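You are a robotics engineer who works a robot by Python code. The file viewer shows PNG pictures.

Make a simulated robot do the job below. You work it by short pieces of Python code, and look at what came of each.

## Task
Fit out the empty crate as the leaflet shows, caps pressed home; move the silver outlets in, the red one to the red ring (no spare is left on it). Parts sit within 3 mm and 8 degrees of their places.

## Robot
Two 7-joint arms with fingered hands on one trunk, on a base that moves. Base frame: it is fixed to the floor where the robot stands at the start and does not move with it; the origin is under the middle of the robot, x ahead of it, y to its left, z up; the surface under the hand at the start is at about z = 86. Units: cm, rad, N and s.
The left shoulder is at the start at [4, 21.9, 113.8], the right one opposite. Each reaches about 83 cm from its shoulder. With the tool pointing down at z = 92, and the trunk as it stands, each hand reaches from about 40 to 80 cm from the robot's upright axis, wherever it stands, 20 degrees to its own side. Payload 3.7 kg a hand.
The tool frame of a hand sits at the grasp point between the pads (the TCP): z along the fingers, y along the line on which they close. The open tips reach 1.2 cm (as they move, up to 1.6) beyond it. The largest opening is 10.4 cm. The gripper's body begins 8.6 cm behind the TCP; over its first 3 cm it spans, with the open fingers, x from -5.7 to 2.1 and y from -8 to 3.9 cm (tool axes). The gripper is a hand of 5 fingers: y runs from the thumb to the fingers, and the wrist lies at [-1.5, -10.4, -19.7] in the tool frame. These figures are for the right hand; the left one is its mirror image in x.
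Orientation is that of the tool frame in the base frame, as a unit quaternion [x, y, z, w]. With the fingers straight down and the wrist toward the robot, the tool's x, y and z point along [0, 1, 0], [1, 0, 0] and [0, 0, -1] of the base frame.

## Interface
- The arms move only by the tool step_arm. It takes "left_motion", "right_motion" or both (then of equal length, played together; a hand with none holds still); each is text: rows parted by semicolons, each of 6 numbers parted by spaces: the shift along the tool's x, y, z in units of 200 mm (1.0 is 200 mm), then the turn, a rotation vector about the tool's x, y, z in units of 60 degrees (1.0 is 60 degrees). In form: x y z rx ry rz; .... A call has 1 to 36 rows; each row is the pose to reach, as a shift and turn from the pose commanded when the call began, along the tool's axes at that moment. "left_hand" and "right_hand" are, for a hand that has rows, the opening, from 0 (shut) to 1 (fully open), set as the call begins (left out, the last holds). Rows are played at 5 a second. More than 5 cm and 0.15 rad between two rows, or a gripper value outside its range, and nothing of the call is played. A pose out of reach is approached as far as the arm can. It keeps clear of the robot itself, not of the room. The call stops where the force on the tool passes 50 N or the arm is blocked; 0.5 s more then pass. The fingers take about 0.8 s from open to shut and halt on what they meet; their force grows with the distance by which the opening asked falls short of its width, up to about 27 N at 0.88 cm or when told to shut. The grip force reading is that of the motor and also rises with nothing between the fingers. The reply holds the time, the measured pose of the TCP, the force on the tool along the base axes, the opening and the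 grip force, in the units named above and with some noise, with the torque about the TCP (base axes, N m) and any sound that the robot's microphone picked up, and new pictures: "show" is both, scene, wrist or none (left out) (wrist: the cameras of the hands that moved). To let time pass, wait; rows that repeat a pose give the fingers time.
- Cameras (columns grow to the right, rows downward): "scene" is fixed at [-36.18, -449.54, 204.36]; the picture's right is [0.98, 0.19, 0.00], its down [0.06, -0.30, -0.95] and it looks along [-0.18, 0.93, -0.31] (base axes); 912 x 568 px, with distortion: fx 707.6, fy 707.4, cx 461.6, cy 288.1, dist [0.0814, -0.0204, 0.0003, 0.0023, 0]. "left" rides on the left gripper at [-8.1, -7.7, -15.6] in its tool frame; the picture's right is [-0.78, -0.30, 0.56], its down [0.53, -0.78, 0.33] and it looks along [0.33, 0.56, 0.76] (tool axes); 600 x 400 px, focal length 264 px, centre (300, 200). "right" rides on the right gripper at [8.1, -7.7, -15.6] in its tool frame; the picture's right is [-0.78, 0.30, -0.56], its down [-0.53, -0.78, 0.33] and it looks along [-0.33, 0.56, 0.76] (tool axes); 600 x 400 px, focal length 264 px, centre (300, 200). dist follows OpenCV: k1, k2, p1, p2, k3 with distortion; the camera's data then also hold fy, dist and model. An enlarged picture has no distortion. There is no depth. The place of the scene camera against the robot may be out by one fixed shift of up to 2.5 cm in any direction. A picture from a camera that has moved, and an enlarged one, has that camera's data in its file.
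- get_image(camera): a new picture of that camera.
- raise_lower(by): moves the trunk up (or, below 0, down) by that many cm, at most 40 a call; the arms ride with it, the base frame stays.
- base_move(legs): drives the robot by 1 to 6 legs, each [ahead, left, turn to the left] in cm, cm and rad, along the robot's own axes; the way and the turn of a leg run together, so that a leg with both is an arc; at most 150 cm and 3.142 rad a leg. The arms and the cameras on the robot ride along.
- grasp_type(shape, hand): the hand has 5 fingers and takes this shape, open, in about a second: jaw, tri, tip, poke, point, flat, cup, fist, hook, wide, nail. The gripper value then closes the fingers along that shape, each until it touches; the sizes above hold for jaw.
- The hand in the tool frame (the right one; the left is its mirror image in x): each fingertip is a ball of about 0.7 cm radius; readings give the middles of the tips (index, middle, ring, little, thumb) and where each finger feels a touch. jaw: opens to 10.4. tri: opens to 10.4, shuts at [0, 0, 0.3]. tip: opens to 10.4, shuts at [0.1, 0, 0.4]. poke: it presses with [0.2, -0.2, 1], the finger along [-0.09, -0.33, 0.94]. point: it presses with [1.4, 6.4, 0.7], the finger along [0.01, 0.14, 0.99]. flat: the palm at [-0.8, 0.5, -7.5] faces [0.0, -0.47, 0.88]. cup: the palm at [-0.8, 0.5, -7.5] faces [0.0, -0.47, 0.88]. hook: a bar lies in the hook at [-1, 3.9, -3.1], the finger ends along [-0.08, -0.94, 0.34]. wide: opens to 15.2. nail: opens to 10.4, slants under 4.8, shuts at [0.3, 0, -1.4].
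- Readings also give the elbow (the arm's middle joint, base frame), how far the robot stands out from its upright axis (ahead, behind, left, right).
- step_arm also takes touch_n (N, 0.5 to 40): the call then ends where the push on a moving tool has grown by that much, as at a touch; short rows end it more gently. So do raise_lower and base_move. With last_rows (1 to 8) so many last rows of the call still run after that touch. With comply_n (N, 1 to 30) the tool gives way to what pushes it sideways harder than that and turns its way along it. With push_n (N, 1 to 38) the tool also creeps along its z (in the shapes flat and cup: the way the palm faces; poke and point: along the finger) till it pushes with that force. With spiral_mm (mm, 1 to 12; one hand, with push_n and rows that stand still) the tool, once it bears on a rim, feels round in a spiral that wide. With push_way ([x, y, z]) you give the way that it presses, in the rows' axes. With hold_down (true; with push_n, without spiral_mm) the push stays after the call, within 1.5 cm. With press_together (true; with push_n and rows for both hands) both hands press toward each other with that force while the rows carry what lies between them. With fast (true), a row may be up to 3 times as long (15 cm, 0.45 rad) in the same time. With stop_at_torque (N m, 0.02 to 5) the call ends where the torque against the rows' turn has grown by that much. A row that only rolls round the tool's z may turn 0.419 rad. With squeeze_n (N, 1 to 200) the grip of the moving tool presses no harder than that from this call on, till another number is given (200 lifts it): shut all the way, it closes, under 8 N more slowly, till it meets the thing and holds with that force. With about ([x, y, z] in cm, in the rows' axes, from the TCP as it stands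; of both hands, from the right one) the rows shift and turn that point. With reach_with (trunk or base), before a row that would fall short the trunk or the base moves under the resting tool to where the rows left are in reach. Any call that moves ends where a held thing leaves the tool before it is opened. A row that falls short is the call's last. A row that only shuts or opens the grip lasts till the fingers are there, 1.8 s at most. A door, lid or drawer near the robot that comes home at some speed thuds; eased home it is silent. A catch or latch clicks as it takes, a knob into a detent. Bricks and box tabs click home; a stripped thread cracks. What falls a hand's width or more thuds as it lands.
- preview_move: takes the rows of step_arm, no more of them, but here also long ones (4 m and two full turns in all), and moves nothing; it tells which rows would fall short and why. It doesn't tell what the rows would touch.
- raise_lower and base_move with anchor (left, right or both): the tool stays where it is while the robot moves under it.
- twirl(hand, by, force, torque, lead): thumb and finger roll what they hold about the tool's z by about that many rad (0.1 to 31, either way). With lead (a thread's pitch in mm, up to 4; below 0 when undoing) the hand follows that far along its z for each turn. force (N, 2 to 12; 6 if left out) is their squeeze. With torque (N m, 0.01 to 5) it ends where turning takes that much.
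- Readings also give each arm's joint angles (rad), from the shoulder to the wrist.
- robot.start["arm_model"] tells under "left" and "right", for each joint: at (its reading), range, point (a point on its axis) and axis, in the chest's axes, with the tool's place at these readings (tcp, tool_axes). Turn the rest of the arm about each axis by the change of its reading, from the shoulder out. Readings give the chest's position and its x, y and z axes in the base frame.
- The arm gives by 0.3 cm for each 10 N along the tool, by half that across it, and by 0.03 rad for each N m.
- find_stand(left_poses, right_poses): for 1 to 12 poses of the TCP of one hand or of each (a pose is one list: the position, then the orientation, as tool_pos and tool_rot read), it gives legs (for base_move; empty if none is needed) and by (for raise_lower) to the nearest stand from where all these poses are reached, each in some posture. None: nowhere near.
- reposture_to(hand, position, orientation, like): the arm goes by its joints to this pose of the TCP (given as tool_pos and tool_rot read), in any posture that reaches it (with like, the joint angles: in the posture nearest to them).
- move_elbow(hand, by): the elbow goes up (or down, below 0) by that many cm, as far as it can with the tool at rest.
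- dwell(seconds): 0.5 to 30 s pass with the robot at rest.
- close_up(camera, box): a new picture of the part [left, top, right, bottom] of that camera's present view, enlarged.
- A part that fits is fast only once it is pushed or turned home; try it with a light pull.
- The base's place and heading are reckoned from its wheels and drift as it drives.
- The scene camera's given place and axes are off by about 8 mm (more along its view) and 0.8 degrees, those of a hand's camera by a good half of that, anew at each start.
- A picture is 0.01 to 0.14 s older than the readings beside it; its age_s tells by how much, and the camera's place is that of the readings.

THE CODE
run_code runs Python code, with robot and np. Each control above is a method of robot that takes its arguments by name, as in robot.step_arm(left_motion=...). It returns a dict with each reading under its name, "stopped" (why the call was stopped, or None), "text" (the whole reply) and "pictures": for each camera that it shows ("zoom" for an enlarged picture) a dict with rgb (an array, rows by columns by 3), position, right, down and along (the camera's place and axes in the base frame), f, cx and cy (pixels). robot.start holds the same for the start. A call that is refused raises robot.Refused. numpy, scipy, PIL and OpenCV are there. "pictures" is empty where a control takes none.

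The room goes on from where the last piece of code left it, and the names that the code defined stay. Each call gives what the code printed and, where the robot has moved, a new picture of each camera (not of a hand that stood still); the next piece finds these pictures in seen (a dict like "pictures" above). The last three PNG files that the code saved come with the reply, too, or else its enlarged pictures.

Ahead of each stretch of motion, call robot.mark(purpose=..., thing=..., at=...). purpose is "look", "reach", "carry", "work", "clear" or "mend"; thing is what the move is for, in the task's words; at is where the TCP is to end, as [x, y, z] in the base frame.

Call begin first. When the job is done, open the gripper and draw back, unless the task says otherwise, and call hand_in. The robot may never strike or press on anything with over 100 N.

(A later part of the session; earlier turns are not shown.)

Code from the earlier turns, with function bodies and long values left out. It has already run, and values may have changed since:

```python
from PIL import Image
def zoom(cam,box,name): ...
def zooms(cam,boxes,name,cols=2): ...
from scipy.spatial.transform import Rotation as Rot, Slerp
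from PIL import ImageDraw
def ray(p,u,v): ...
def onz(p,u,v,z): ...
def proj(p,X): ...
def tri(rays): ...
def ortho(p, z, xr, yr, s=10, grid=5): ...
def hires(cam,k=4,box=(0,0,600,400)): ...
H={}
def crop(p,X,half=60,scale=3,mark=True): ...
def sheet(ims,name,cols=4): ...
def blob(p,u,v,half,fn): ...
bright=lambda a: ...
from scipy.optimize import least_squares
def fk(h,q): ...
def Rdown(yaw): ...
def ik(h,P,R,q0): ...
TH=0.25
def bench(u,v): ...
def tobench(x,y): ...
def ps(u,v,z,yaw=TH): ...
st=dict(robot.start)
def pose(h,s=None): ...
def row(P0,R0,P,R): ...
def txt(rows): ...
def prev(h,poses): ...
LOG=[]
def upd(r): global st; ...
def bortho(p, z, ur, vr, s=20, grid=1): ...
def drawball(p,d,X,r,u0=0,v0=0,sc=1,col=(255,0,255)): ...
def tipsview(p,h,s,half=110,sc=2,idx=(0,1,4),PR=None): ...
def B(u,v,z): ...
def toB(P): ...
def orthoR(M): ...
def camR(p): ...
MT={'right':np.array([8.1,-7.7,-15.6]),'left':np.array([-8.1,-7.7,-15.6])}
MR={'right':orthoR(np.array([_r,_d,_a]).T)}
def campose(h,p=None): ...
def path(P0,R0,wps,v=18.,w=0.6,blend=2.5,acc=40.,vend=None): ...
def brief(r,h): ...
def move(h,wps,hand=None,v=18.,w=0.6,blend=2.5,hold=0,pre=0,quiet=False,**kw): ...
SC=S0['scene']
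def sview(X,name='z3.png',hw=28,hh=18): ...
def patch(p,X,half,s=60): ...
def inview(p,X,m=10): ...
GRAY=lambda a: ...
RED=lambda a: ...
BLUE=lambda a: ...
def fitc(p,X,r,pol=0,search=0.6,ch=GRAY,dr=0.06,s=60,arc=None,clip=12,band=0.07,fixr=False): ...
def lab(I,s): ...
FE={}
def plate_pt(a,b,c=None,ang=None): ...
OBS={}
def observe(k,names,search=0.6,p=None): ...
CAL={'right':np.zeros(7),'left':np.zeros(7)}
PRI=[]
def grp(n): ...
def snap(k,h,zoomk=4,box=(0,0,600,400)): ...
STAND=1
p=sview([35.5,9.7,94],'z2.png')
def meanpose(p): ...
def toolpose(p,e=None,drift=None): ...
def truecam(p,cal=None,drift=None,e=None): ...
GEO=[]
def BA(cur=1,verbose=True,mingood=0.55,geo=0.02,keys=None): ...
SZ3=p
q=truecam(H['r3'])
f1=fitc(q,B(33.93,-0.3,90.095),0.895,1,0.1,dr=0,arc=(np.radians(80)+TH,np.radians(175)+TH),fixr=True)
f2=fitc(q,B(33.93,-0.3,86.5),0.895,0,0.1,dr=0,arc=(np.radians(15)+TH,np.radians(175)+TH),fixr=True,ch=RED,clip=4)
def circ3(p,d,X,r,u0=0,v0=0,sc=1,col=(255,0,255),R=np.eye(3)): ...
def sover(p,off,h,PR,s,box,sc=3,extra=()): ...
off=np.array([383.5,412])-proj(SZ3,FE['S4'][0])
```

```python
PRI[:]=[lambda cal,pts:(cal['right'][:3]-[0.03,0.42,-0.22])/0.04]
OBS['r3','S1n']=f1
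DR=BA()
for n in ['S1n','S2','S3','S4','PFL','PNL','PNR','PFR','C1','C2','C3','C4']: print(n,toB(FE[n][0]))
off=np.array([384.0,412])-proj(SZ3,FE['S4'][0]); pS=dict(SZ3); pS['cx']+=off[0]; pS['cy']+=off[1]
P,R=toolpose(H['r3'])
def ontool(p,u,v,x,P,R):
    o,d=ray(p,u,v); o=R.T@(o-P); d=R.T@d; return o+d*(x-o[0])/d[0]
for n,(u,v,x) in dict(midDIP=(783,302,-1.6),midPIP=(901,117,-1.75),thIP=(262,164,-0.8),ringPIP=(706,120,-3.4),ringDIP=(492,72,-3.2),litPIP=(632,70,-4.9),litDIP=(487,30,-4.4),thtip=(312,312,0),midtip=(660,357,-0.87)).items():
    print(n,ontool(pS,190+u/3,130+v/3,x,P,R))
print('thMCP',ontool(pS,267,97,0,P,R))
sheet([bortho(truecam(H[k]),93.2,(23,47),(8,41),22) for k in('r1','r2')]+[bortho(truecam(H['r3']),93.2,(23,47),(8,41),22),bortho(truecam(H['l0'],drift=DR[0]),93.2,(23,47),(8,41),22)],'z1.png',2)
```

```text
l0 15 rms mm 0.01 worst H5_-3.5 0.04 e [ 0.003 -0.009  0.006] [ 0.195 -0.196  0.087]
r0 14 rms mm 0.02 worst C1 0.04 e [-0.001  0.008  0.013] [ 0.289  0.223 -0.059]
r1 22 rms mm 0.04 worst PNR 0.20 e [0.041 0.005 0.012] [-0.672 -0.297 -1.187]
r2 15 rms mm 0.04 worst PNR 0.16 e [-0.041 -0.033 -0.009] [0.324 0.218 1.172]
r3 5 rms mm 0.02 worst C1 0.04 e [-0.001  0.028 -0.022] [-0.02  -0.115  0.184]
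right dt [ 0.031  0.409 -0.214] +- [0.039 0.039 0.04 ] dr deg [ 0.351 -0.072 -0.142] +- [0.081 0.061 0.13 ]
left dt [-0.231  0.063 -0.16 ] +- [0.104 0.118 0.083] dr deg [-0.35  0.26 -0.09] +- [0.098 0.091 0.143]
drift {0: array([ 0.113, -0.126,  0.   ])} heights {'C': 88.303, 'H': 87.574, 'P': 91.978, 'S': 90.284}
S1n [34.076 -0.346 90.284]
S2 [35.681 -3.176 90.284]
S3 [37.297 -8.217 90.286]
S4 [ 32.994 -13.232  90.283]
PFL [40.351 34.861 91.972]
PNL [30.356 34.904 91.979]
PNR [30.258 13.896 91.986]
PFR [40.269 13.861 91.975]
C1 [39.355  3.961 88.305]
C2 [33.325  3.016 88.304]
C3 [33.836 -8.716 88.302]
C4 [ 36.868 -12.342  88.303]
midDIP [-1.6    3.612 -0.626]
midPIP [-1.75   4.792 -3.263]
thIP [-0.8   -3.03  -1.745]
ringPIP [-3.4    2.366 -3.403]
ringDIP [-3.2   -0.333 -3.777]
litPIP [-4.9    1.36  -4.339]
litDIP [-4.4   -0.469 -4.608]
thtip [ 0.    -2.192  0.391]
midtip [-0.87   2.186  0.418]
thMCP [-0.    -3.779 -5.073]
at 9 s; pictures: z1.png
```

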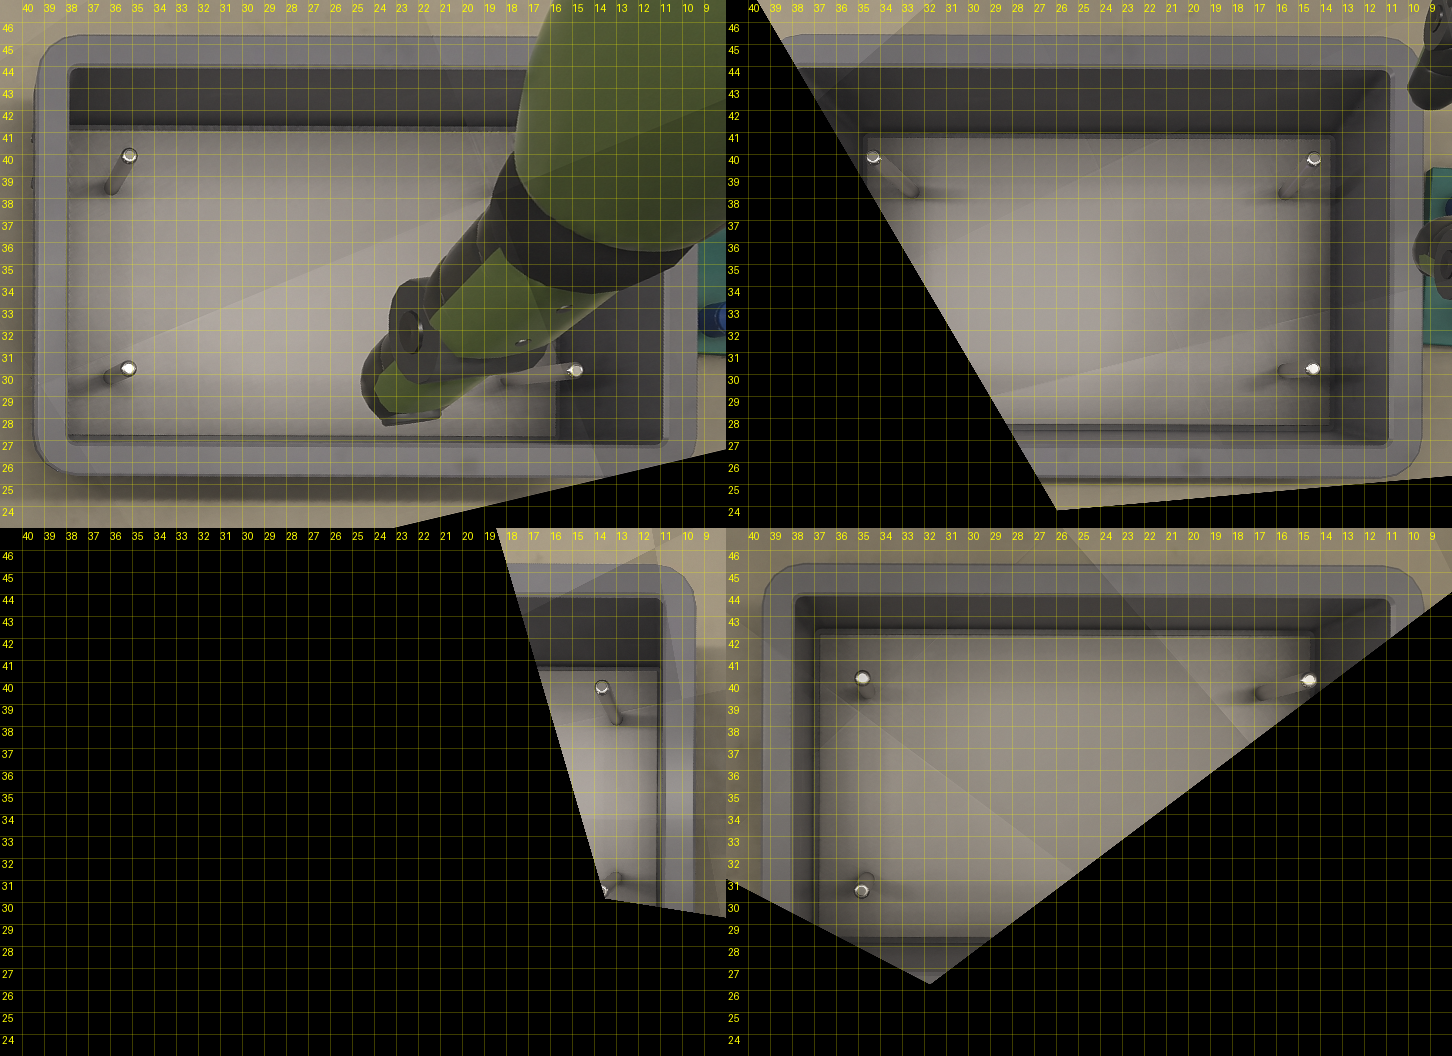

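```python
def handpts(h,wid,shape='tri'):
    """spheres (x,y,z,r) of the hand in its tool frame at an opening wid"""
    k=(wid-3.05)/2
    ch=[[(0,-2.24-k,0.3,.7),(0,-3.03-.85*k,-1.75,.85),(0,-3.78-.45*k,-5.07,1.0),(0,-3.6,-9,1.5)],
        [(0.89,2.21+k,0.42,.7),(0.9,3.2+.9*k,-1.0,.75),(1.0,4.0+.6*k,-3.6,.82),(1.2,3.3,-8,1.)],
        [(-0.87,2.16+k,0.37,.7),(-0.87,3.61+.9*k,-0.63,.77),(-0.9,4.79+.6*k,-3.26,.82),(-0.9,3.6,-8,1.)],
        [(-2.52,-0.77,-5.47,.7),(-2.5,-0.33,-3.78,.75),(-2.6,2.37,-3.4,.82),(-2.7,3,-8,1.)],
        [(-3.56,-0.79,-6.1,.7),(-3.7,-0.47,-4.6,.72),(-4.2,1.36,-4.34,.78),(-4.4,2.2,-8,1.)]]
    if shape=='tip': ch[2]=[(-0.9,-0.5,-5.3,.7),(-0.9,0,-3.6,.75),(-0.9,2.9,-3.2,.82),(-0.9,3.6,-8,1.)]
    out=[]
    for c in ch:
        c=np.array(c,float)
        for i in range(3): out+=[c[i]+(c[i+1]-c[i])*t for t in np.linspace(0,1,6,endpoint=False)]
    out=np.array(out)
    if h=='left': out[:,0]*=-1
    return out
def clear(h,Pb,yaw,wid,crate=None,cyl=(),shape='tri'):
    """least gap of the fingers to a crate's walls (cu,cv,hu,hv,rim) and to cylinders (u,v,r,top); bench axes"""
    S=handpts(h,wid,shape); X=np.array(Pb)+S[:,:3]@Rdown(yaw).T; r=S[:,3]; g=9
    if crate is not None:
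        cu,cv,hu,hv,zr=crate
        ins=np.minimum(hu-np.abs(X[:,0]-cu),hv-np.abs(X[:,1]-cv)); dz=np.maximum(X[:,2]-zr,0)
        g=min(g,(np.hypot(np.maximum(ins,0),dz)-r).min())
    for u,v,rr,zt in cyl:
        g=min(g,(np.hypot(np.maximum(np.hypot(X[:,0]-u,X[:,1]-v)-rr,0),np.maximum(X[:,2]-zt,0))-r).min())
    return g
CR=(35.3,24.38,8.5,13.45,93.4)
for n in('PNR','PNL','PFR','PFL'):
    b=toB(FE[n][0]); s=n
    for yaw in np.radians([-135,-120,-105,-90,-75,-60,-45,-30,0,30,45,60,75,90,105,120]):
        z=95
        while z>89.5 and clear('right',[b[0],b[1],z-.1],yaw,2.3,CR)>0.15: z-=.1
        s+=' %d:%.1f'%(round(np.degrees(yaw)),z)
    print(s)
for n in('PNR','PFR'):
    b=toB(FE[n][0])
    for yaw in(0.6,0.9,1.1,1.3): print(n,yaw,prev('right',[(B(34,0,97),Rdown(TH+.3)),(B(b[0],b[1],97),Rdown(TH+yaw)),(B(b[0],b[1],91),Rdown(TH+yaw))]).split('\n')[0])
for n in('PNL','PFL'):
    b=toB(FE[n][0])
    for yaw in(-0.6,-1.0,-1.3): print(n,yaw,prev('right',[(B(34,0,97),Rdown(TH+.3)),(B(b[0],b[1],97),Rdown(TH+yaw)),(B(b[0],b[1],91),Rdown(TH+yaw))]).split('\n')[0])
```

```text
PNR -135:93.7 -120:94.0 -105:94.0 -90:94.1 -75:94.2 -60:94.2 -45:94.0 -30:93.6 0:92.4 30:91.4 45:91.5 60:92.8 75:93.3 90:93.4 105:93.3 120:92.8
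PNL -135:93.5 -120:92.9 -105:93.4 -90:93.5 -75:93.4 -60:92.9 -45:91.6 -30:91.0 0:92.2 30:93.1 45:93.8 60:94.1 75:94.0 90:94.1 105:94.2 120:94.2
PFR -135:93.8 -120:94.1 -105:94.0 -90:94.1 -75:94.2 -60:94.2 -45:94.0 -30:93.6 0:93.7 30:93.8 45:93.5 60:92.9 75:93.3 90:93.5 105:93.3 120:92.9
PFL -135:91.5 -120:92.8 -105:93.3 -90:93.4 -75:93.3 -60:92.8 -45:92.9 -30:93.3 0:93.8 30:93.8 45:93.7 60:94.0 75:94.0 90:94.1 105:94.2 120:94.2
PNR 0.6 every row is in reach
PNR 0.9 every row is in reach
PNR 1.1 right hand would fall short: row 2, 3 (row 2: joint 7 at its end (1 is at the shoulder); short by 4.0 cm and 0.244 rad; another posture of the arm reaches the last pose; with reach_with the robot looks for a place from which the rows are in reach)
PNR 1.3 right hand would fall short: row 2, 3 (row 2: joint 7 at its end (1 is at the shoulder); short by 7.4 cm and 0.541 rad; another posture of the arm reaches the last pose; with reach_with the robot looks for a place from which the rows are in reach)
PFR 0.6 every row is in reach
PFR 0.9 right hand would fall short: row 2, 3 (row 2: joint 7 at its end (1 is at the shoulder); short by 2.2 cm and 0.087 rad; another posture of the arm reaches the last pose; with reach_with the robot looks for a place from which the rows are in reach)
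PFR 1.1 right hand would fall short: row 2, 3 (row 2: joint 7 at its end (1 is at the shoulder); short by 5.9 cm and 0.349 rad; another posture of the arm reaches the last pose; with reach_with the robot looks for a place from which the rows are in reach)
PFR 1.3 right hand would fall short: row 2, 3 (row 2: joint 7 at its end (1 is at the shoulder); short by 9.1 cm and 0.611 rad; another posture of the arm reaches the last pose; with reach_with the robot looks for a place from which the rows are in reach)
PNL -0.6 every row is in reach
PNL -1.0 every row is in reach
PNL -1.3 every row is in reach
PFL -0.6 every row is in reach
PFL -1.0 every row is in reach
PFL -1.3 every row is in reach
at 9 s; pictures: scene
```

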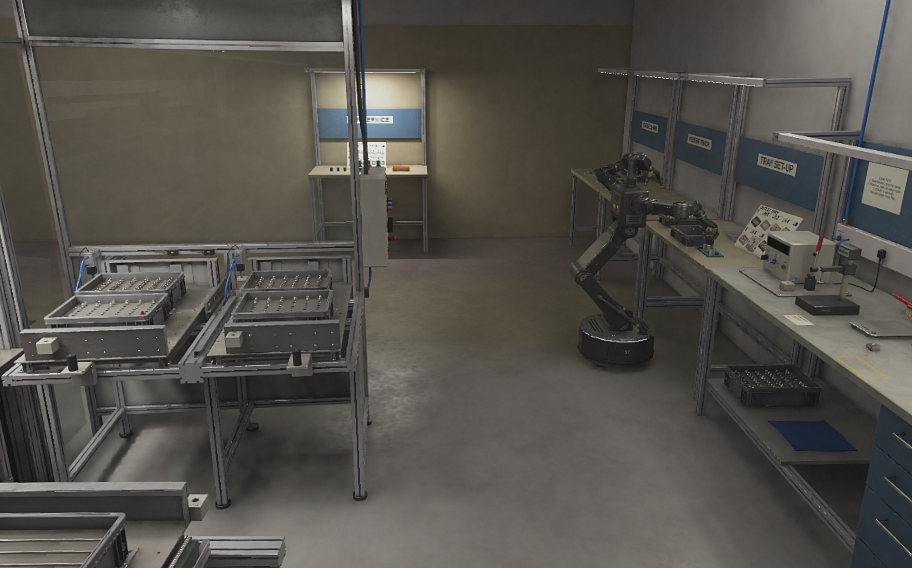

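```python
EST={'right':toolpose(H['r3']),'left':toolpose(H['l1'])}
def nowpic(h):
    p=robot.get_image(camera=h)['pictures'][h]; p['cam']=h; p['st']=dict(st); p['stand']=STAND; return p
def blendpose(A,Bq,k,kr=None):
    kr=k if kr is None else kr
    return A[0]+k*(Bq[0]-A[0]), Rot.from_rotvec(kr*Rot.from_matrix(Bq[1]@A[1].T).as_rotvec()).as_matrix()@A[1]
def yawof(R): return float(np.arctan2(R[1,1],R[0,1])-TH)
def brief(r,h):
    M=meanpose(nowpic(h)); t=r[h+'_fingertips']
    print('t',r['time'],'stop',r['stopped'],'| est',toB(EST[h][0]),'read',toB(M[0]),'yaw %.3f'%yawof(M[1]),'F',r[h+'_contact_force'],'T',r[h+'_ft_torque'],'w',r[h+'_grip_width'],'g',r[h+'_grasp_force'])
    print('   tips',t[0],t[1],t[4],{k:v for k,v in r.items() if k not in robot.start and k!='pictures' and 'joints allow' not in k})
def play(h,ps,hand=None,quiet=False,**kw):
    P0,R0=EST[h]
    a={h+'_motion':txt([row(P0,R0,P,R) for P,R in ps])}
    if hand is not None: a[h+'_hand']=float(hand)
    r=upd(robot.step_arm(**a,**kw)); M=meanpose(nowpic(h))
    L=np.linalg.norm(ps[-1][0]-P0)
    if r['stopped'] or 'push_n' in kw or 'comply_n' in kw or np.linalg.norm(M[0]-ps[-1][0])>0.45: EST[h]=M
    else: EST[h]=blendpose(ps[-1],M,0.5 if L>8 else 0.15,0.5 if L>8 else 0.3)
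    if not quiet: brief(r,h)
    return r
def move(h,wps,hand=None,v=18.,w=0.65,blend=2.5,hold=0,pre=0,acc=40.,**kw):
    P0,R0=EST[h]; ps=path(P0,R0,wps,v,w,blend,acc); ps=[(P0,R0)]*pre+ps+[ps[-1]]*hold
    return play(h,ps,hand,**kw)
def grip(h,wid,n=1,**kw): return play(h,[EST[h]]*n,hand=wid/10.4,**kw)
def estcam(p,h,PR=None):
    P,R=PR or EST[h]; c=CAL[h]; Rc=R@Rot.from_rotvec(c[3:6]).as_matrix()@MR[h]
    q=dict(p); q.update(position=P+R@(MT[h]+c[:3]),right=Rc[:,0],down=Rc[:,1],along=Rc[:,2],cam=h); return q
FULL=dict(f=264.,cx=300.,cy=200.,rgb=np.zeros((400,600,3),np.uint8))
def zat(h,X,k=6):
    u,v=proj(estcam(FULL,h),X); a,b=300/k,200/k
    u=min(max(u,a),600-a); v=min(max(v,b),400-b)
    return estcam(robot.close_up(camera=h,box=[u-a,v-b,u+a,v+b])['pictures']['zoom'],h)
def findpin(q,X,search=0.35):
    g=fitc(q,X,0.30,0,search,dr=0.09); best=None
    for X0 in (g['X'],X):
        f=fitc(q,X0,0.21,0,0.15,dr=0.0,s=100,band=0.04,clip=8)
        if best is None or f['good']>best['good']+0.05: best=f
    return best
def locate(h,names,search=0.3,mingood=0.6,sp=0.08,sr=0.0012,ims=None,verbose=True):
    """correct the estimated tool pose from map features in the hand camera"""
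    obs=[]
    for n in names:
        X,r,pol,ch=FE[n]
        if not inview(estcam(FULL,h),X,8): continue
        q=zat(h,X,5)
        f=findpin(q,X,search) if n[0]=='P' else fitc(q,X,r,pol,search,ch,dr=0.0,clip=(3 if n[0] in 'HN' else 12))
        if ims is not None: ims.append(lab(f['im'],n))
        if f['good']>mingood and abs(f['r']-r)<0.04: obs.append((n,q,f['uv'],X))
    P0,R0=EST[h]
    def PR(e): return P0+e[:3],Rot.from_rotvec(e[3:]).as_matrix()@R0
    def res(e):
        o=[e/[sp,sp,sp,sr,sr,sr]]
        for n,q,uv,X in obs:
            c=estcam(q,h,PR(e)); o.append((proj(c,X)-uv)/q['f']*((X-c['position'])@c['along'])/0.012)
        return np.concatenate(o)
    s=least_squares(res,np.zeros(6),loss='soft_l1',f_scale=3,x_scale=[1,1,1,.02,.02,.02]); EST[h]=PR(s.x)
    if verbose: print('locate',[o[0] for o in obs],'corr',toB(s.x[:3]),s.x[3:]*1000,'res mm',np.round(s.fun[6:]*0.12,2),'->',toB(EST[h][0]))
    return len(obs)
def sceneat(X,name='z3.png',hw=28,hh=18,off=(-6.5,-3.9)):
    u,v=proj(SC,X)+np.array(off); return zooms('scene',[[u-hw,v-hh,u+hw,v+hh]],name,1)[0]
X=FE['S1n'][0]; Rg=Rdown(TH+0.3); zg=X[2]-0.8+0.37
print(clear('right',[*toB(X)[:2],zg],0.3,3.05,None,[(*toB(FE[n][0])[:2],0.9,FE[n][0][2]) for n in('S2','S3','C1','C2')]))
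robot.mark(purpose='reach',thing='spacer',at=[X[0],X[1],zg])
r=move('right',[([X[0],X[1],93.3],Rg),([X[0],X[1],zg],Rg)],blend=1.5,v=14)
ims=[]; locate('right',['C1','C2','PFR','S2','S1n'],ims=ims); sheet(ims,'z1.png',5)
q=zat('right',EST['right'][0],3); Image.fromarray(q['rgb']).save('z2.png')
p=sceneat(X+[0,0,2])
print(EST['right'][1].T@(X-EST['right'][0]))
```

```text
1.1324982044457867
t 12.0 stop None | est [34.077 -0.342 89.845] read [34.083 -0.32  89.793] yaw 0.299 F [0.5, 0.6, 0.2] T [0.0, 0.02, 0.02] w 3.05 g 0.1
   tips [0.89, 2.21, 0.42] [-0.87, 2.16, 0.37] [0.0, -2.24, 0.26] {}
locate ['C1', 'C2', 'S1n'] corr [-0.031  0.128 -0.081] [ 0.16  -0.182 -0.377] res mm [ 0.04  0.    0.02 -0.04 -0.09  0.03] -> [34.046 -0.214 89.764]
[-0.135 -0.01  -0.52 ]
at 12 s; pictures: scene, right, z1.png, z2.png, z3.png
```

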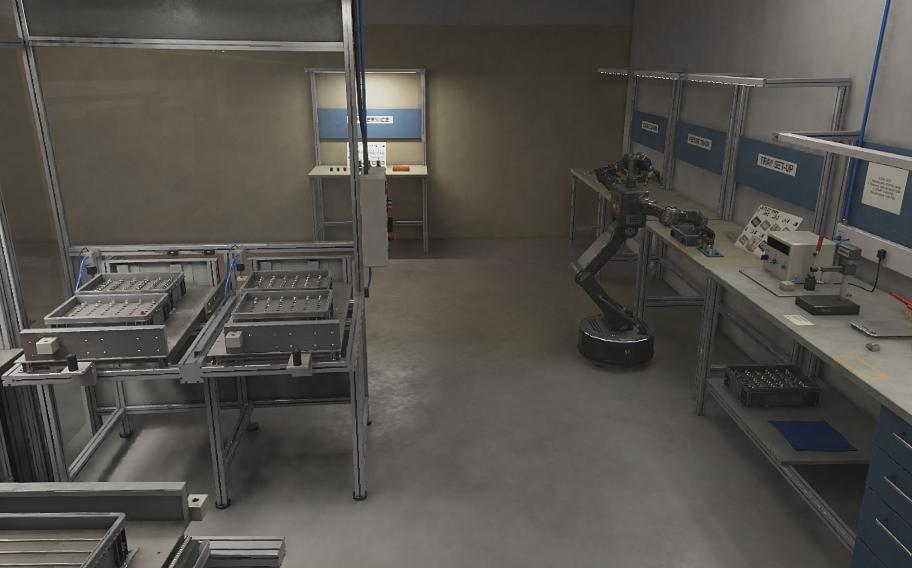

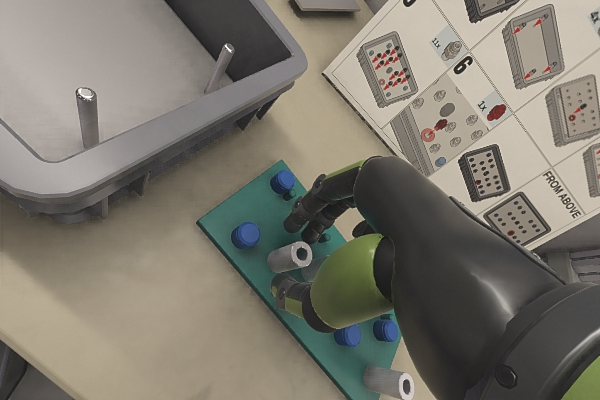

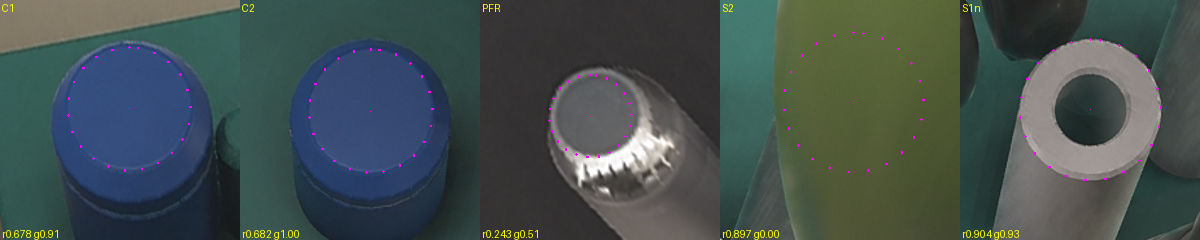

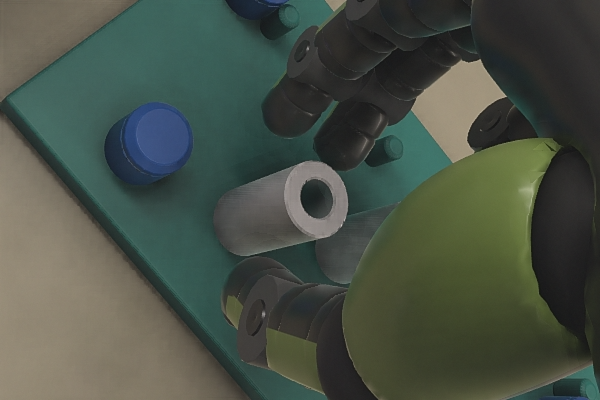

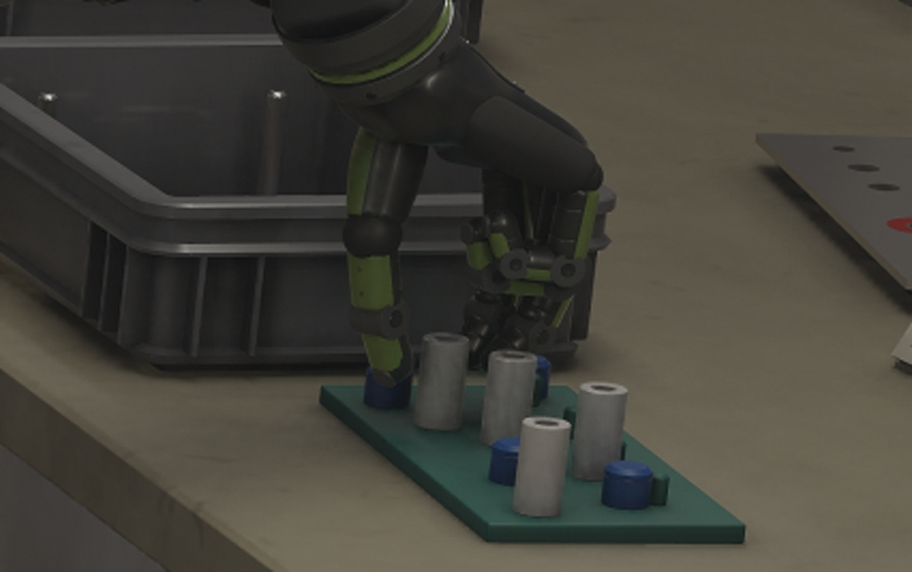

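```python
h='right'
def over(X,R,off):  # TCP place that puts point X at off in the tool frame
    return np.array(X)-R@np.array(off)
GO_SP=[0.0,0.10,-0.45]
r=play(h,[(over(X,Rg,GO_SP),Rg)])
r=grip(h,0,squeeze_n=7); print(r['text'])
def intool(h,z,r,pol,ch=GRAY,xy=(0,0.1),search=0.3,arc=None,k=6,**kw):
    """circle on a held thing at tool height z -> its centre in the tool frame"""
    P,R=EST[h]; X=P+R@np.array([xy[0],xy[1],z]); q=zat(h,X,k)
    if arc is not None: arc=(arc[0]+yawof(R)+TH,arc[1]+yawof(R)+TH)
    f=fitc(q,X,r,pol,search,ch,dr=0.0,arc=arc,**kw); f['t']=R.T@(f['X']-P); f['q']=q; return f
def spacer_in_hand(h='right',ztop=-0.45):
    a=intool(h,ztop,0.9,1); b=intool(h,ztop+3.6,0.9,0,RED,xy=a['t'][:2],search=0.4,arc=(np.radians(55),np.radians(205)),fixr=True,clip=4)
    print('top',a['t'],'r %.3f g %.2f'%(a['r'],a['good']),'bottom',b['t'],'g %.2f'%b['good']); return a,b
a,b=spacer_in_hand(); sheet([a['im'],b['im']],'z1.png')
q=zat('right',EST['right'][0],3); Image.fromarray(q['rgb']).save('z2.png')
p=sceneat(X+[0,0,2])
```

```text
t 12.6 stop None | est [33.993 -0.402 89.845] read [34.064 -0.554 89.907] yaw 0.299 F [-0.2, 0.7, -0.1] T [-0.01, 0.02, -0.04] w 3.05 g 0.1
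   tips [0.89, 2.21, 0.42] [-0.87, 2.16, 0.37] [0.0, -2.24, 0.26] {}
t 13.9 stop None | est [34.003 -0.423 89.854] read [34.059 -0.542 89.905] yaw 0.299 F [0.0, -0.9, 0.3] T [-0.04, -0.02, -0.02] w 1.16 g 7.3
   tips [0.92, 1.11, 0.36] [-0.93, 1.26, 0.4] [-0.03, -1.37, 0.32] {'left_mean force': [0.03, 0.14, -0.01], 'right_mean force': [0.27, 0.04, 0.26], 'right_touch': [[0.6, 0.66, 0.39], [-0.55, 0.71, 0.39], None, None, [0.1, -0.77, 0.35]]}
time: 13.9
left_tool_pos: [4.6, 82.1, 114.79]
left_tool_rot: [0.614, 0.79, 0.001, 0.0]
left_contact_force: [0.2, 0.1, 0.1]
left_mean force: [0.03, 0.14, -0.01]
left_ft_torque: [0.0, -0.01, 0.03]
left_grip_width: 10.36
left_grasp_force: 0.0
left_shape: jaw
left_fingertips: [[-0.63, 5.77, 0.27], [1.11, 5.89, 0.44], [2.79, 5.99, -0.07], [4.25, 5.73, -1.96], [0.04, -5.83, 0.13]]
left_joint angles: [0.937, 1.948, -0.443, 1.859, 1.887, -1.351, 0.115]
left_elbow: [-31.95, 75.81, 121.85]
right_tool_pos: [33.17, 7.94, 90.02]
right_tool_rot: [0.488, 0.873, 0.001, 0.0]
right_contact_force: [0.0, -0.9, 0.3]
right_mean force: [0.27, 0.04, 0.26]
right_ft_torque: [-0.04, -0.02, -0.02]
right_grip_width: 1.16
right_grasp_force: 7.3
right_shape: tri
right_fingertips: [[0.92, 1.11, 0.36], [-0.93, 1.26, 0.4], [-2.57, -0.67, -5.72], [-3.55, -0.84, -6.32], [-0.03, -1.37, 0.32]]
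right_touch: [[0.6, 0.66, 0.39], [-0.55, 0.71, 0.39], -, -, [0.1, -0.77, 0.35]]
right_joint angles: [1.665, 1.431, -1.827, 2.185, -2.011, 0.864, -2.531]
right_elbow: [7.66, -22.39, 113.89]
right joints allow a turn about the tool's z of: [5.76, -0.175]
trunk travel left (down, up): [-37.5, 9.6]
robot x, y, heading: [-15.53, 26.58, 0.251]
stands out: [47.8, 36.0, 58.2, 59.8]
chest position: [-15.43, 26.59, 113.91]
chest axes: [[0.9691, 0.2469, 0.0], [-0.2469, 0.9691, -0.0004], [-0.0001, 0.0004, 1.0]]
top [ 0.022 -0.055 -0.45 ] r 0.890 g 0.92 bottom [-0.031 -0.082  3.15 ] g 0.95
at 14 s; pictures: scene, right, z1.png, z2.png, z3.png
```

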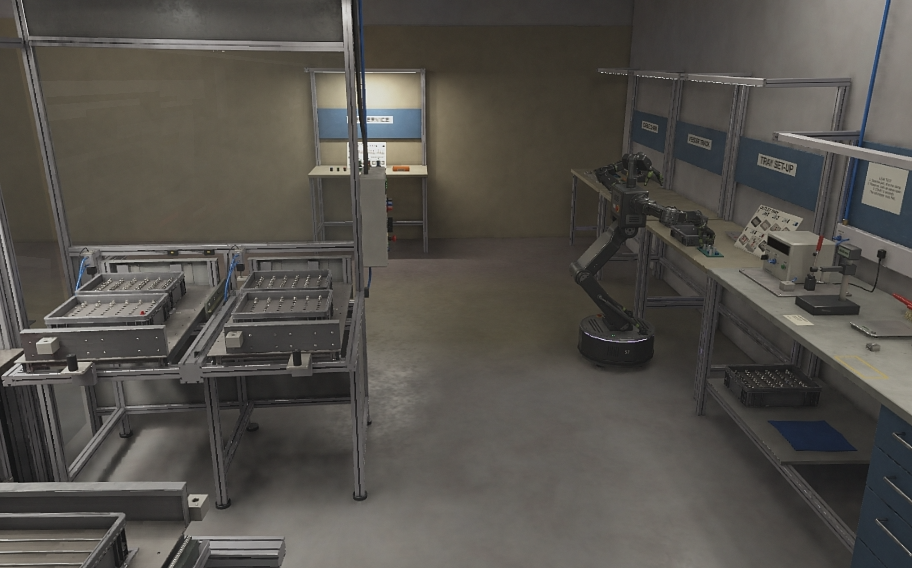

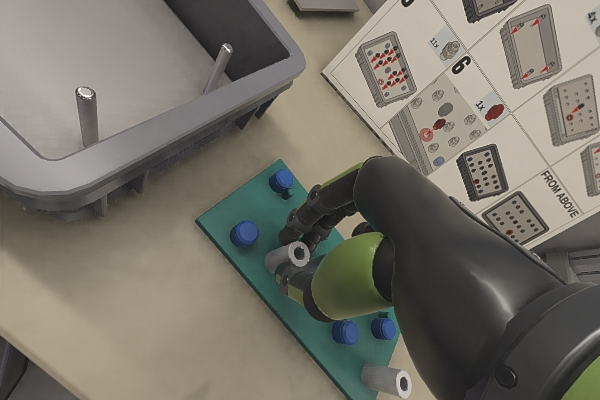

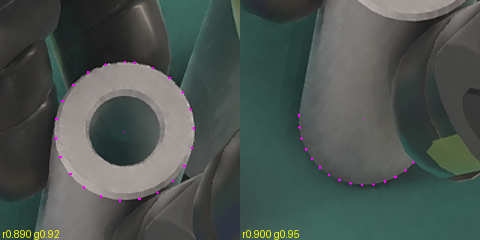

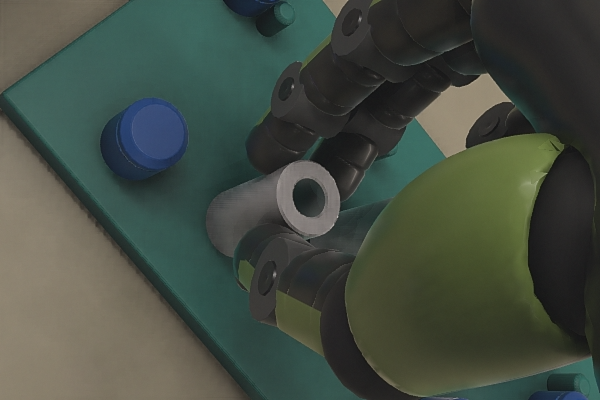

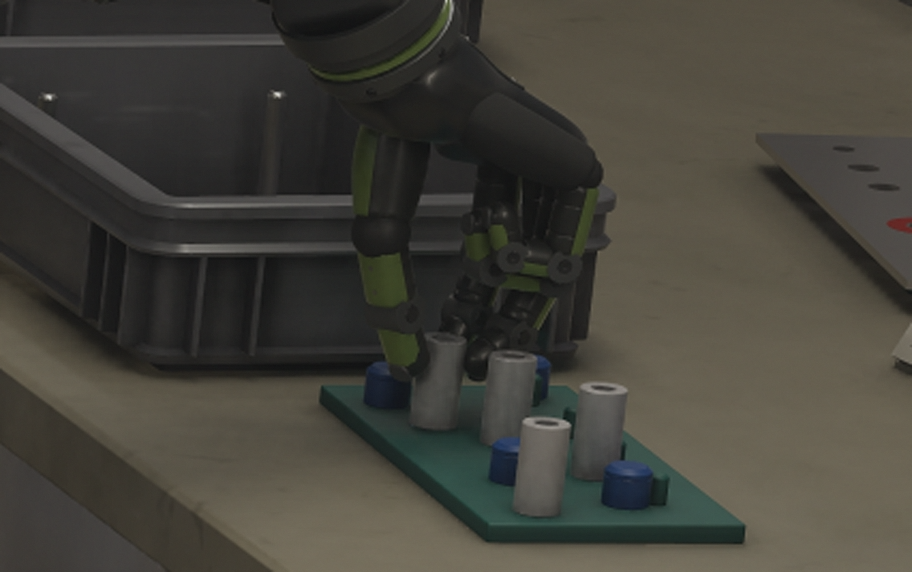

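```python
Xp=FE['PNR'][0]; Rp=Rdown(TH+0.5); P0=EST[h][0]
tgt=over(Xp+[0,0,2.3],Rp,[0,-0.07,3.15])
robot.mark(purpose='carry',thing='spacer',at=[Xp[0],Xp[1],91.6])
r=move(h,[([P0[0],P0[1],98.0],EST[h][1]),(tgt,Rp)],blend=3.5)
ims=[]; locate(h,['PNR','PFR','PFL','PNL','C1','C2'],ims=ims)
a,b=spacer_in_hand(); sheet(ims+[a['im'],b['im']],'z1.png',6)
q=zat('right',EST['right'][0]+[0,0,-3],3); Image.fromarray(q['rgb']).save('z2.png')
```

```text
t 16.5 stop None | est [30.284 13.889 97.435] read [30.248 13.848 97.434] yaw 0.501 F [0.3, -1.0, -0.3] T [-0.01, -0.01, -0.03] w 1.15 g 7.0
   tips [0.92, 1.11, 0.36] [-0.82, 1.29, 0.38] [-0.03, -1.37, 0.32] {'right_touch': [[0.46, 0.52, 0.41], [-0.7, 0.67, 0.31], None, None, [0.08, -0.73, 0.27]]}
locate ['PNL', 'C2'] corr [ 0.017  0.077 -0.01 ] [-0.254 -0.271  1.272] res mm [-0.03  0.02  0.02 -0.03] -> [30.301 13.965 97.425]
top [ 0.031 -0.043 -0.45 ] r 0.895 g 0.79 bottom [-0.04  -0.066  3.15 ] g 0.63
at 17 s; pictures: scene, right, z1.png, z2.png
```

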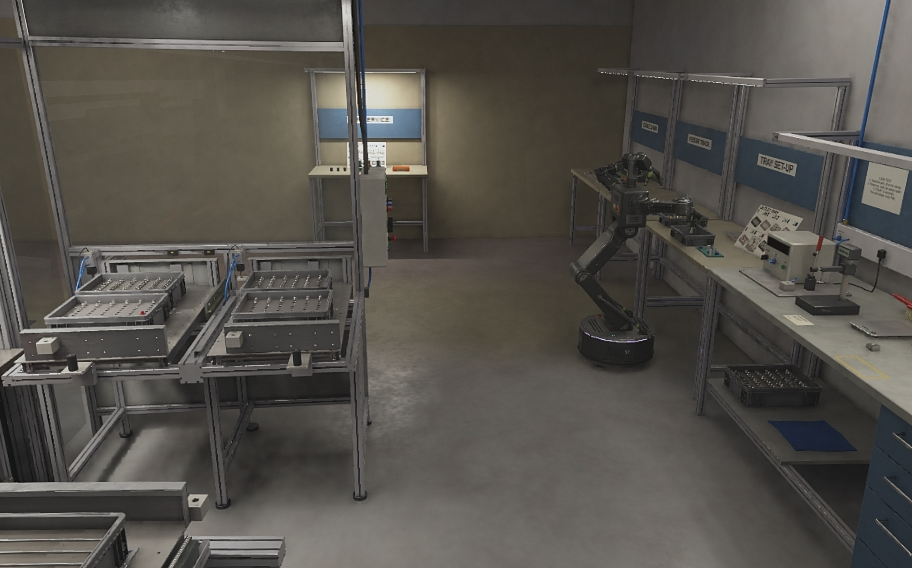

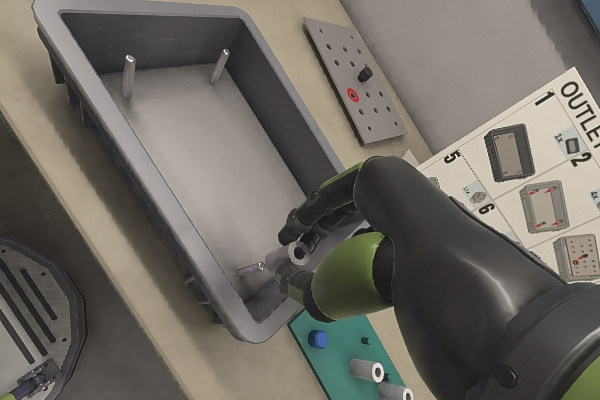

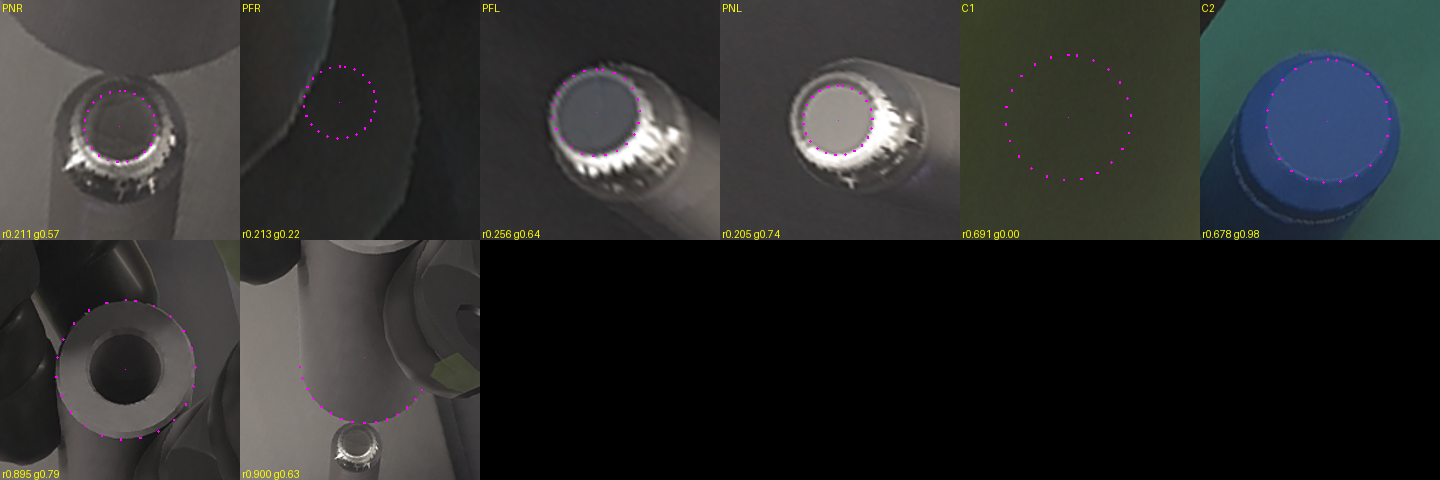

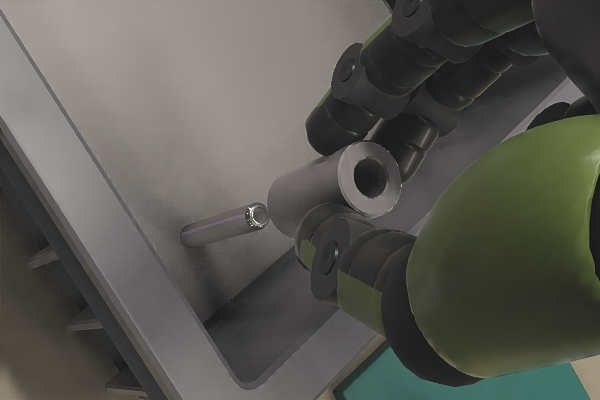

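```python
locate(h,['PNR','PNL','C2','S2'],mingood=0.5)
def lowest(h,Xb,yaw,wid,zmin,margin=0.2,cyl=(),shape='tri',crate=None):
    z=96
    while z-.05>=zmin and clear(h,[Xb[0],Xb[1],z-.05],yaw,wid,crate or CR,cyl,shape)>margin: z-=.05
    return z
for n,yaws in dict(PNR=[0.3,0.5,0.6],PNL=[-0.3,-0.5,-0.6],PFR=[0,0.3,0.6,0.8,1.05],PFL=[0,-0.3,-0.6,-0.8,-1.05]).items():
    print(n,[(y,round(lowest(h,toB(FE[n][0]),y,1.8,89.6),2)) for y in yaws])
off=0.75*b['t']+0.25*a['t']; off[2]=3.15
zr=lowest(h,toB(Xp),0.5,1.8,89.6)
T=over(Xp,Rp,off); print(toB(T),zr)
r=move(h,[([T[0],T[1],96.4],Rp),([T[0],T[1],zr],Rp)],blend=0.4,v=4,touch_n=4)
q=zat('right',EST['right'][0]+[0,0,-2],3); Image.fromarray(q['rgb']).save('z2.png')
```

```text
locate ['PNR', 'PNL', 'C2', 'S2'] corr [-0.001 -0.001 -0.003] [ 0.077 -0.161  0.283] res mm [-0.06  0.05  0.02 -0.02  0.01  0.    0.02 -0.04] -> [30.3   13.965 97.422]
PNR [(0.3, 91.7), (0.5, 91.1), (0.6, 90.55)]
PNL [(-0.3, 91.5), (-0.5, 90.8), (-0.6, 90.35)]
PFR [(0, 93.65), (0.3, 93.7), (0.6, 93.6), (0.8, 93.35), (1.05, 92.5)]
PFL [(0, 93.7), (-0.3, 93.35), (-0.6, 93.0), (-0.8, 92.45), (-1.05, 92.45)]
[30.3   13.945 95.136] 91.10000000000028
t 19.4 stop None | est [30.305 13.952 91.118] read [30.332 13.996 91.219] yaw 0.501 F [0.9, -2.7, -0.2] T [0.02, -0.04, 0.01] w 1.15 g 6.9
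   tips [0.96, 1.01, 0.37] [-0.82, 1.29, 0.38] [-0.03, -1.37, 0.32] {'right_touch': [[0.67, 0.61, 0.37], [-0.6, 0.72, 0.23], None, None, [-0.05, -0.89, 0.24]]}
at 19 s; pictures: scene, right, z2.png
```

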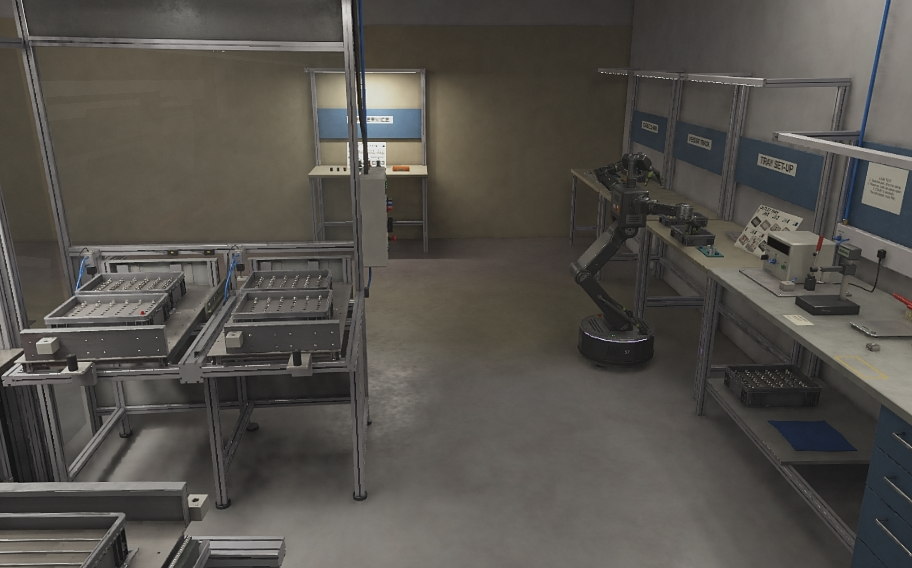

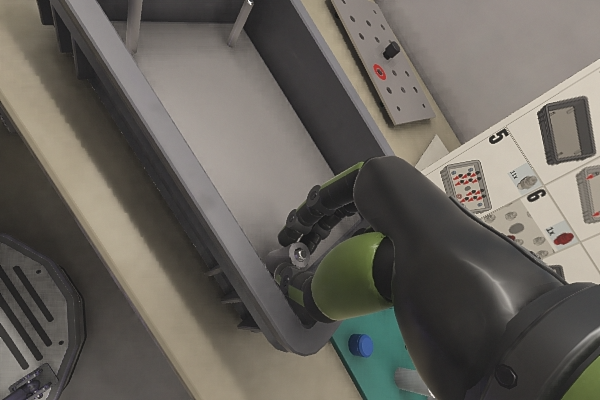

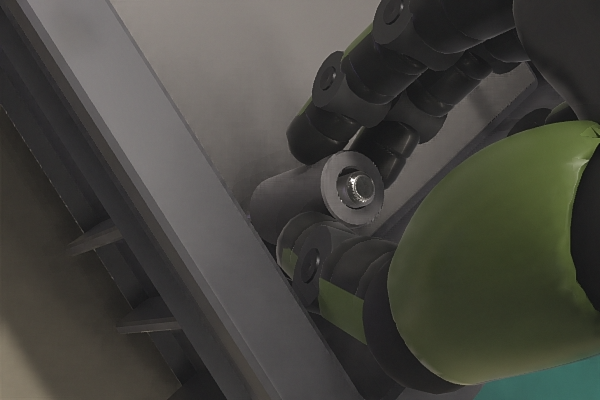

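```python
GO_SP=[0.0,-0.02,-0.45]
def leave_to(h,X,Rg,thing,relw=2.1,zup=96.5,hov=(-1.8,1.9,3.8),GO=GO_SP,blend=(2.5,3)):
    P0,R0=EST[h]
    robot.mark(purpose='clear',thing=thing,at=[P0[0],P0[1],zup])
    grip(h,relw,quiet=True)
    G=over(X,Rg,GO); robot.mark(purpose='reach',thing=thing,at=list(G))
    hv=np.array(hov,float)*([1,1,1] if h=='right' else [-1,1,1]); Hv=over(X,Rg,hv)
    d=Hv-P0; d[2]=0; L=np.linalg.norm(d); M=Hv-d/L*min(4,L/2); M[2]=max(zup,Hv[2])
    return move(h,[([P0[0],P0[1],zup],R0),(M,blendpose((P0,R0),(Hv,Rg),0.85)[1]),(Hv,Rg)],blend=blend)
X=FE['S2'][0]; Rg=Rdown(TH)
r=leave_to(h,X,Rg,'spacer')
ims=[]; locate(h,['S2','S3','S4','C1','C2','C3','PFR'],ims=ims,mingood=0.5); sheet(ims,'z1.png',7)
```

```text
t 23.0 stop None | est [33.726 -1.459 94.044] read [33.671 -1.542 94.005] yaw -0.001 F [0.2, -1.2, -0.2] T [-0.01, -0.02, 0.02] w 2.11 g 0.1
   tips [0.93, 1.7, 0.37] [-0.82, 1.68, 0.42] [0.04, -1.84, 0.29] {}
locate ['S2', 'S4', 'C1', 'C2'] corr [-0.099 -0.026 -0.061] [-0.287  0.236  0.129] res mm [ 0.   -0.07 -0.    0.03 -0.02  0.05  0.01  0.03] -> [33.627 -1.485 93.983]
at 23 s; pictures: scene, right, z1.png
```

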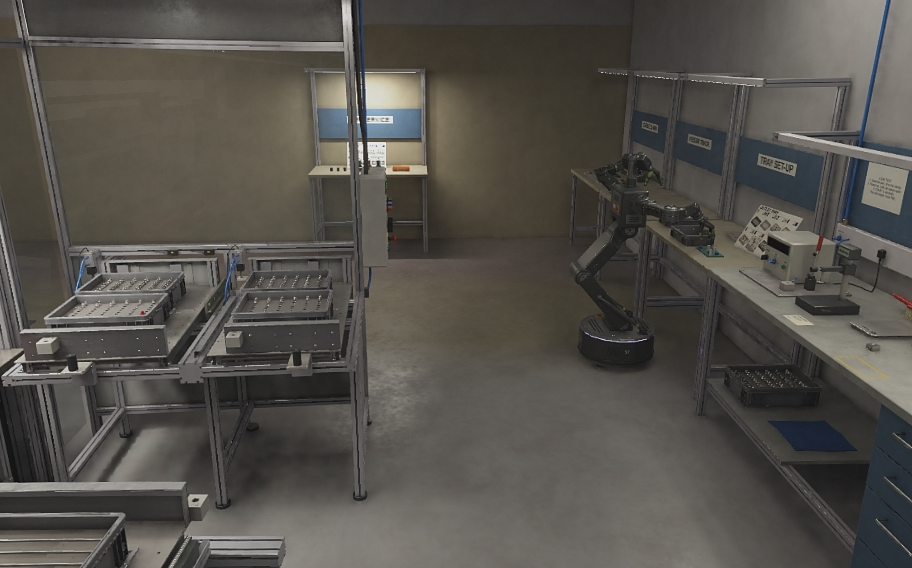

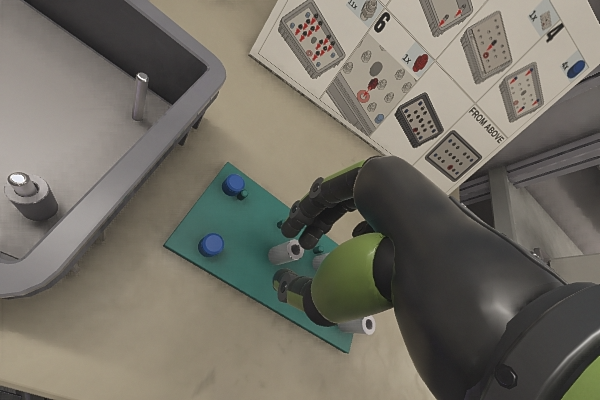

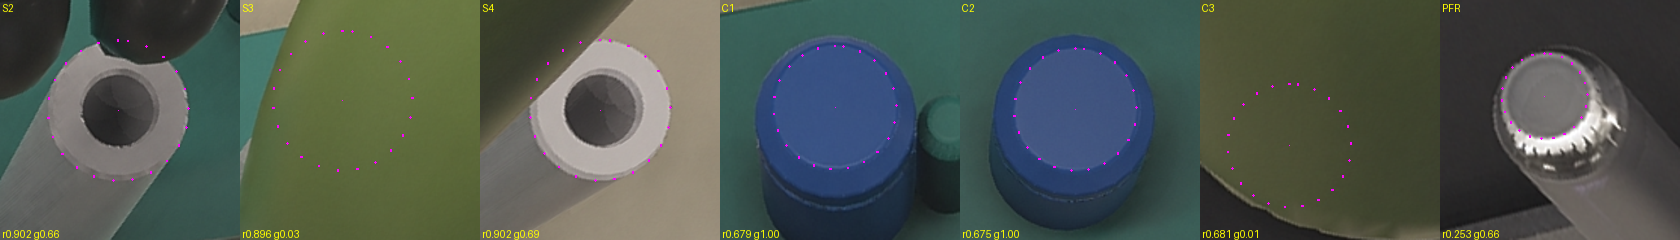

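```python
def pick(h,X,Rg,GO,pre=2.9,sq=7,above=2.2):
    G=over(X,Rg,GO)
    move(h,[(G+[0,0,above],Rg),(G,Rg)],hand=pre/10.4,blend=1.0,v=12,quiet=True)
    return grip(h,0,squeeze_n=sq)
def carry_sp(n,yaw,zend):
    Xp=FE[n][0]; Rp=Rdown(TH+yaw); P0,R0=EST[h]
    tgt=over(Xp+[0,0,2.4],Rp,[0,-0.06,3.15])
    robot.mark(purpose='carry',thing='spacer',at=[Xp[0],Xp[1],zend])
    r=move(h,[([P0[0],P0[1],98.3],R0),(tgt,Rp)],blend=3.5)
    ims=[]; locate(h,[n]+[m for m in['PNR','PFR','PFL','PNL'] if m!=n]+['C1','C2','RING'],ims=ims,mingood=0.5)
    a,b=spacer_in_hand(); sheet(ims+[a['im'],b['im']],'z1.png',7)
    return a,b
r=pick(h,X,Rg,GO_SP)
a,b=spacer_in_hand()
if r['right_grip_width']>0.9 and a['good']>0.6: a,b=carry_sp('PFR',0,93.7)
```

```text
t 25.5 stop None | est [35.699 -3.16  89.831] read [35.735 -3.089 89.768] yaw -0.001 F [-0.3, 0.3, 0.0] T [0.02, -0.02, 0.01] w 1.01 g 4.4
   tips [0.93, 1.01, 0.38] [-0.87, 1.4, 0.48] [-0.04, -1.34, 0.27] {'left_mean force': [0.01, -0.31, -0.11], 'right_mean force': [0.21, -0.1, 0.26], 'right_touch': [[0.52, 0.67, 0.38], [-0.69, 0.88, 0.38], None, None, [-0.05, -0.7, 0.31]]}
top [-0.291  0.098 -0.45 ] r 0.889 g 0.96 bottom [-0.241  0.039  3.15 ] g 0.87
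t 28.5 stop None | est [40.382 13.891 97.467] read [40.436 13.92  97.409] yaw -0.001 F [0.3, -0.2, -0.6] T [-0.03, 0.0, 0.0] w 1.01 g 5.2
   tips [0.85, 1.01, 0.26] [-0.89, 1.33, 0.37] [-0.04, -1.34, 0.27] {'right_touch': [[0.41, 0.54, 0.35], [-0.79, 0.87, 0.42], None, None, [-0.17, -0.76, 0.32]]}
locate ['PFR', 'C1', 'C2', 'RING'] corr [-0.006  0.066 -0.032] [ 0.156  0.059 -0.881] res mm [-0.01 -0.04 -0.01  0.03 -0.    0.    0.01  0.  ] -> [40.376 13.957 97.435]
top [-0.359  0.071 -0.45 ] r 0.873 g 0.68 bottom [-0.187  0.044  3.15 ] g 0.90
at 29 s; pictures: scene, right, z1.png
```

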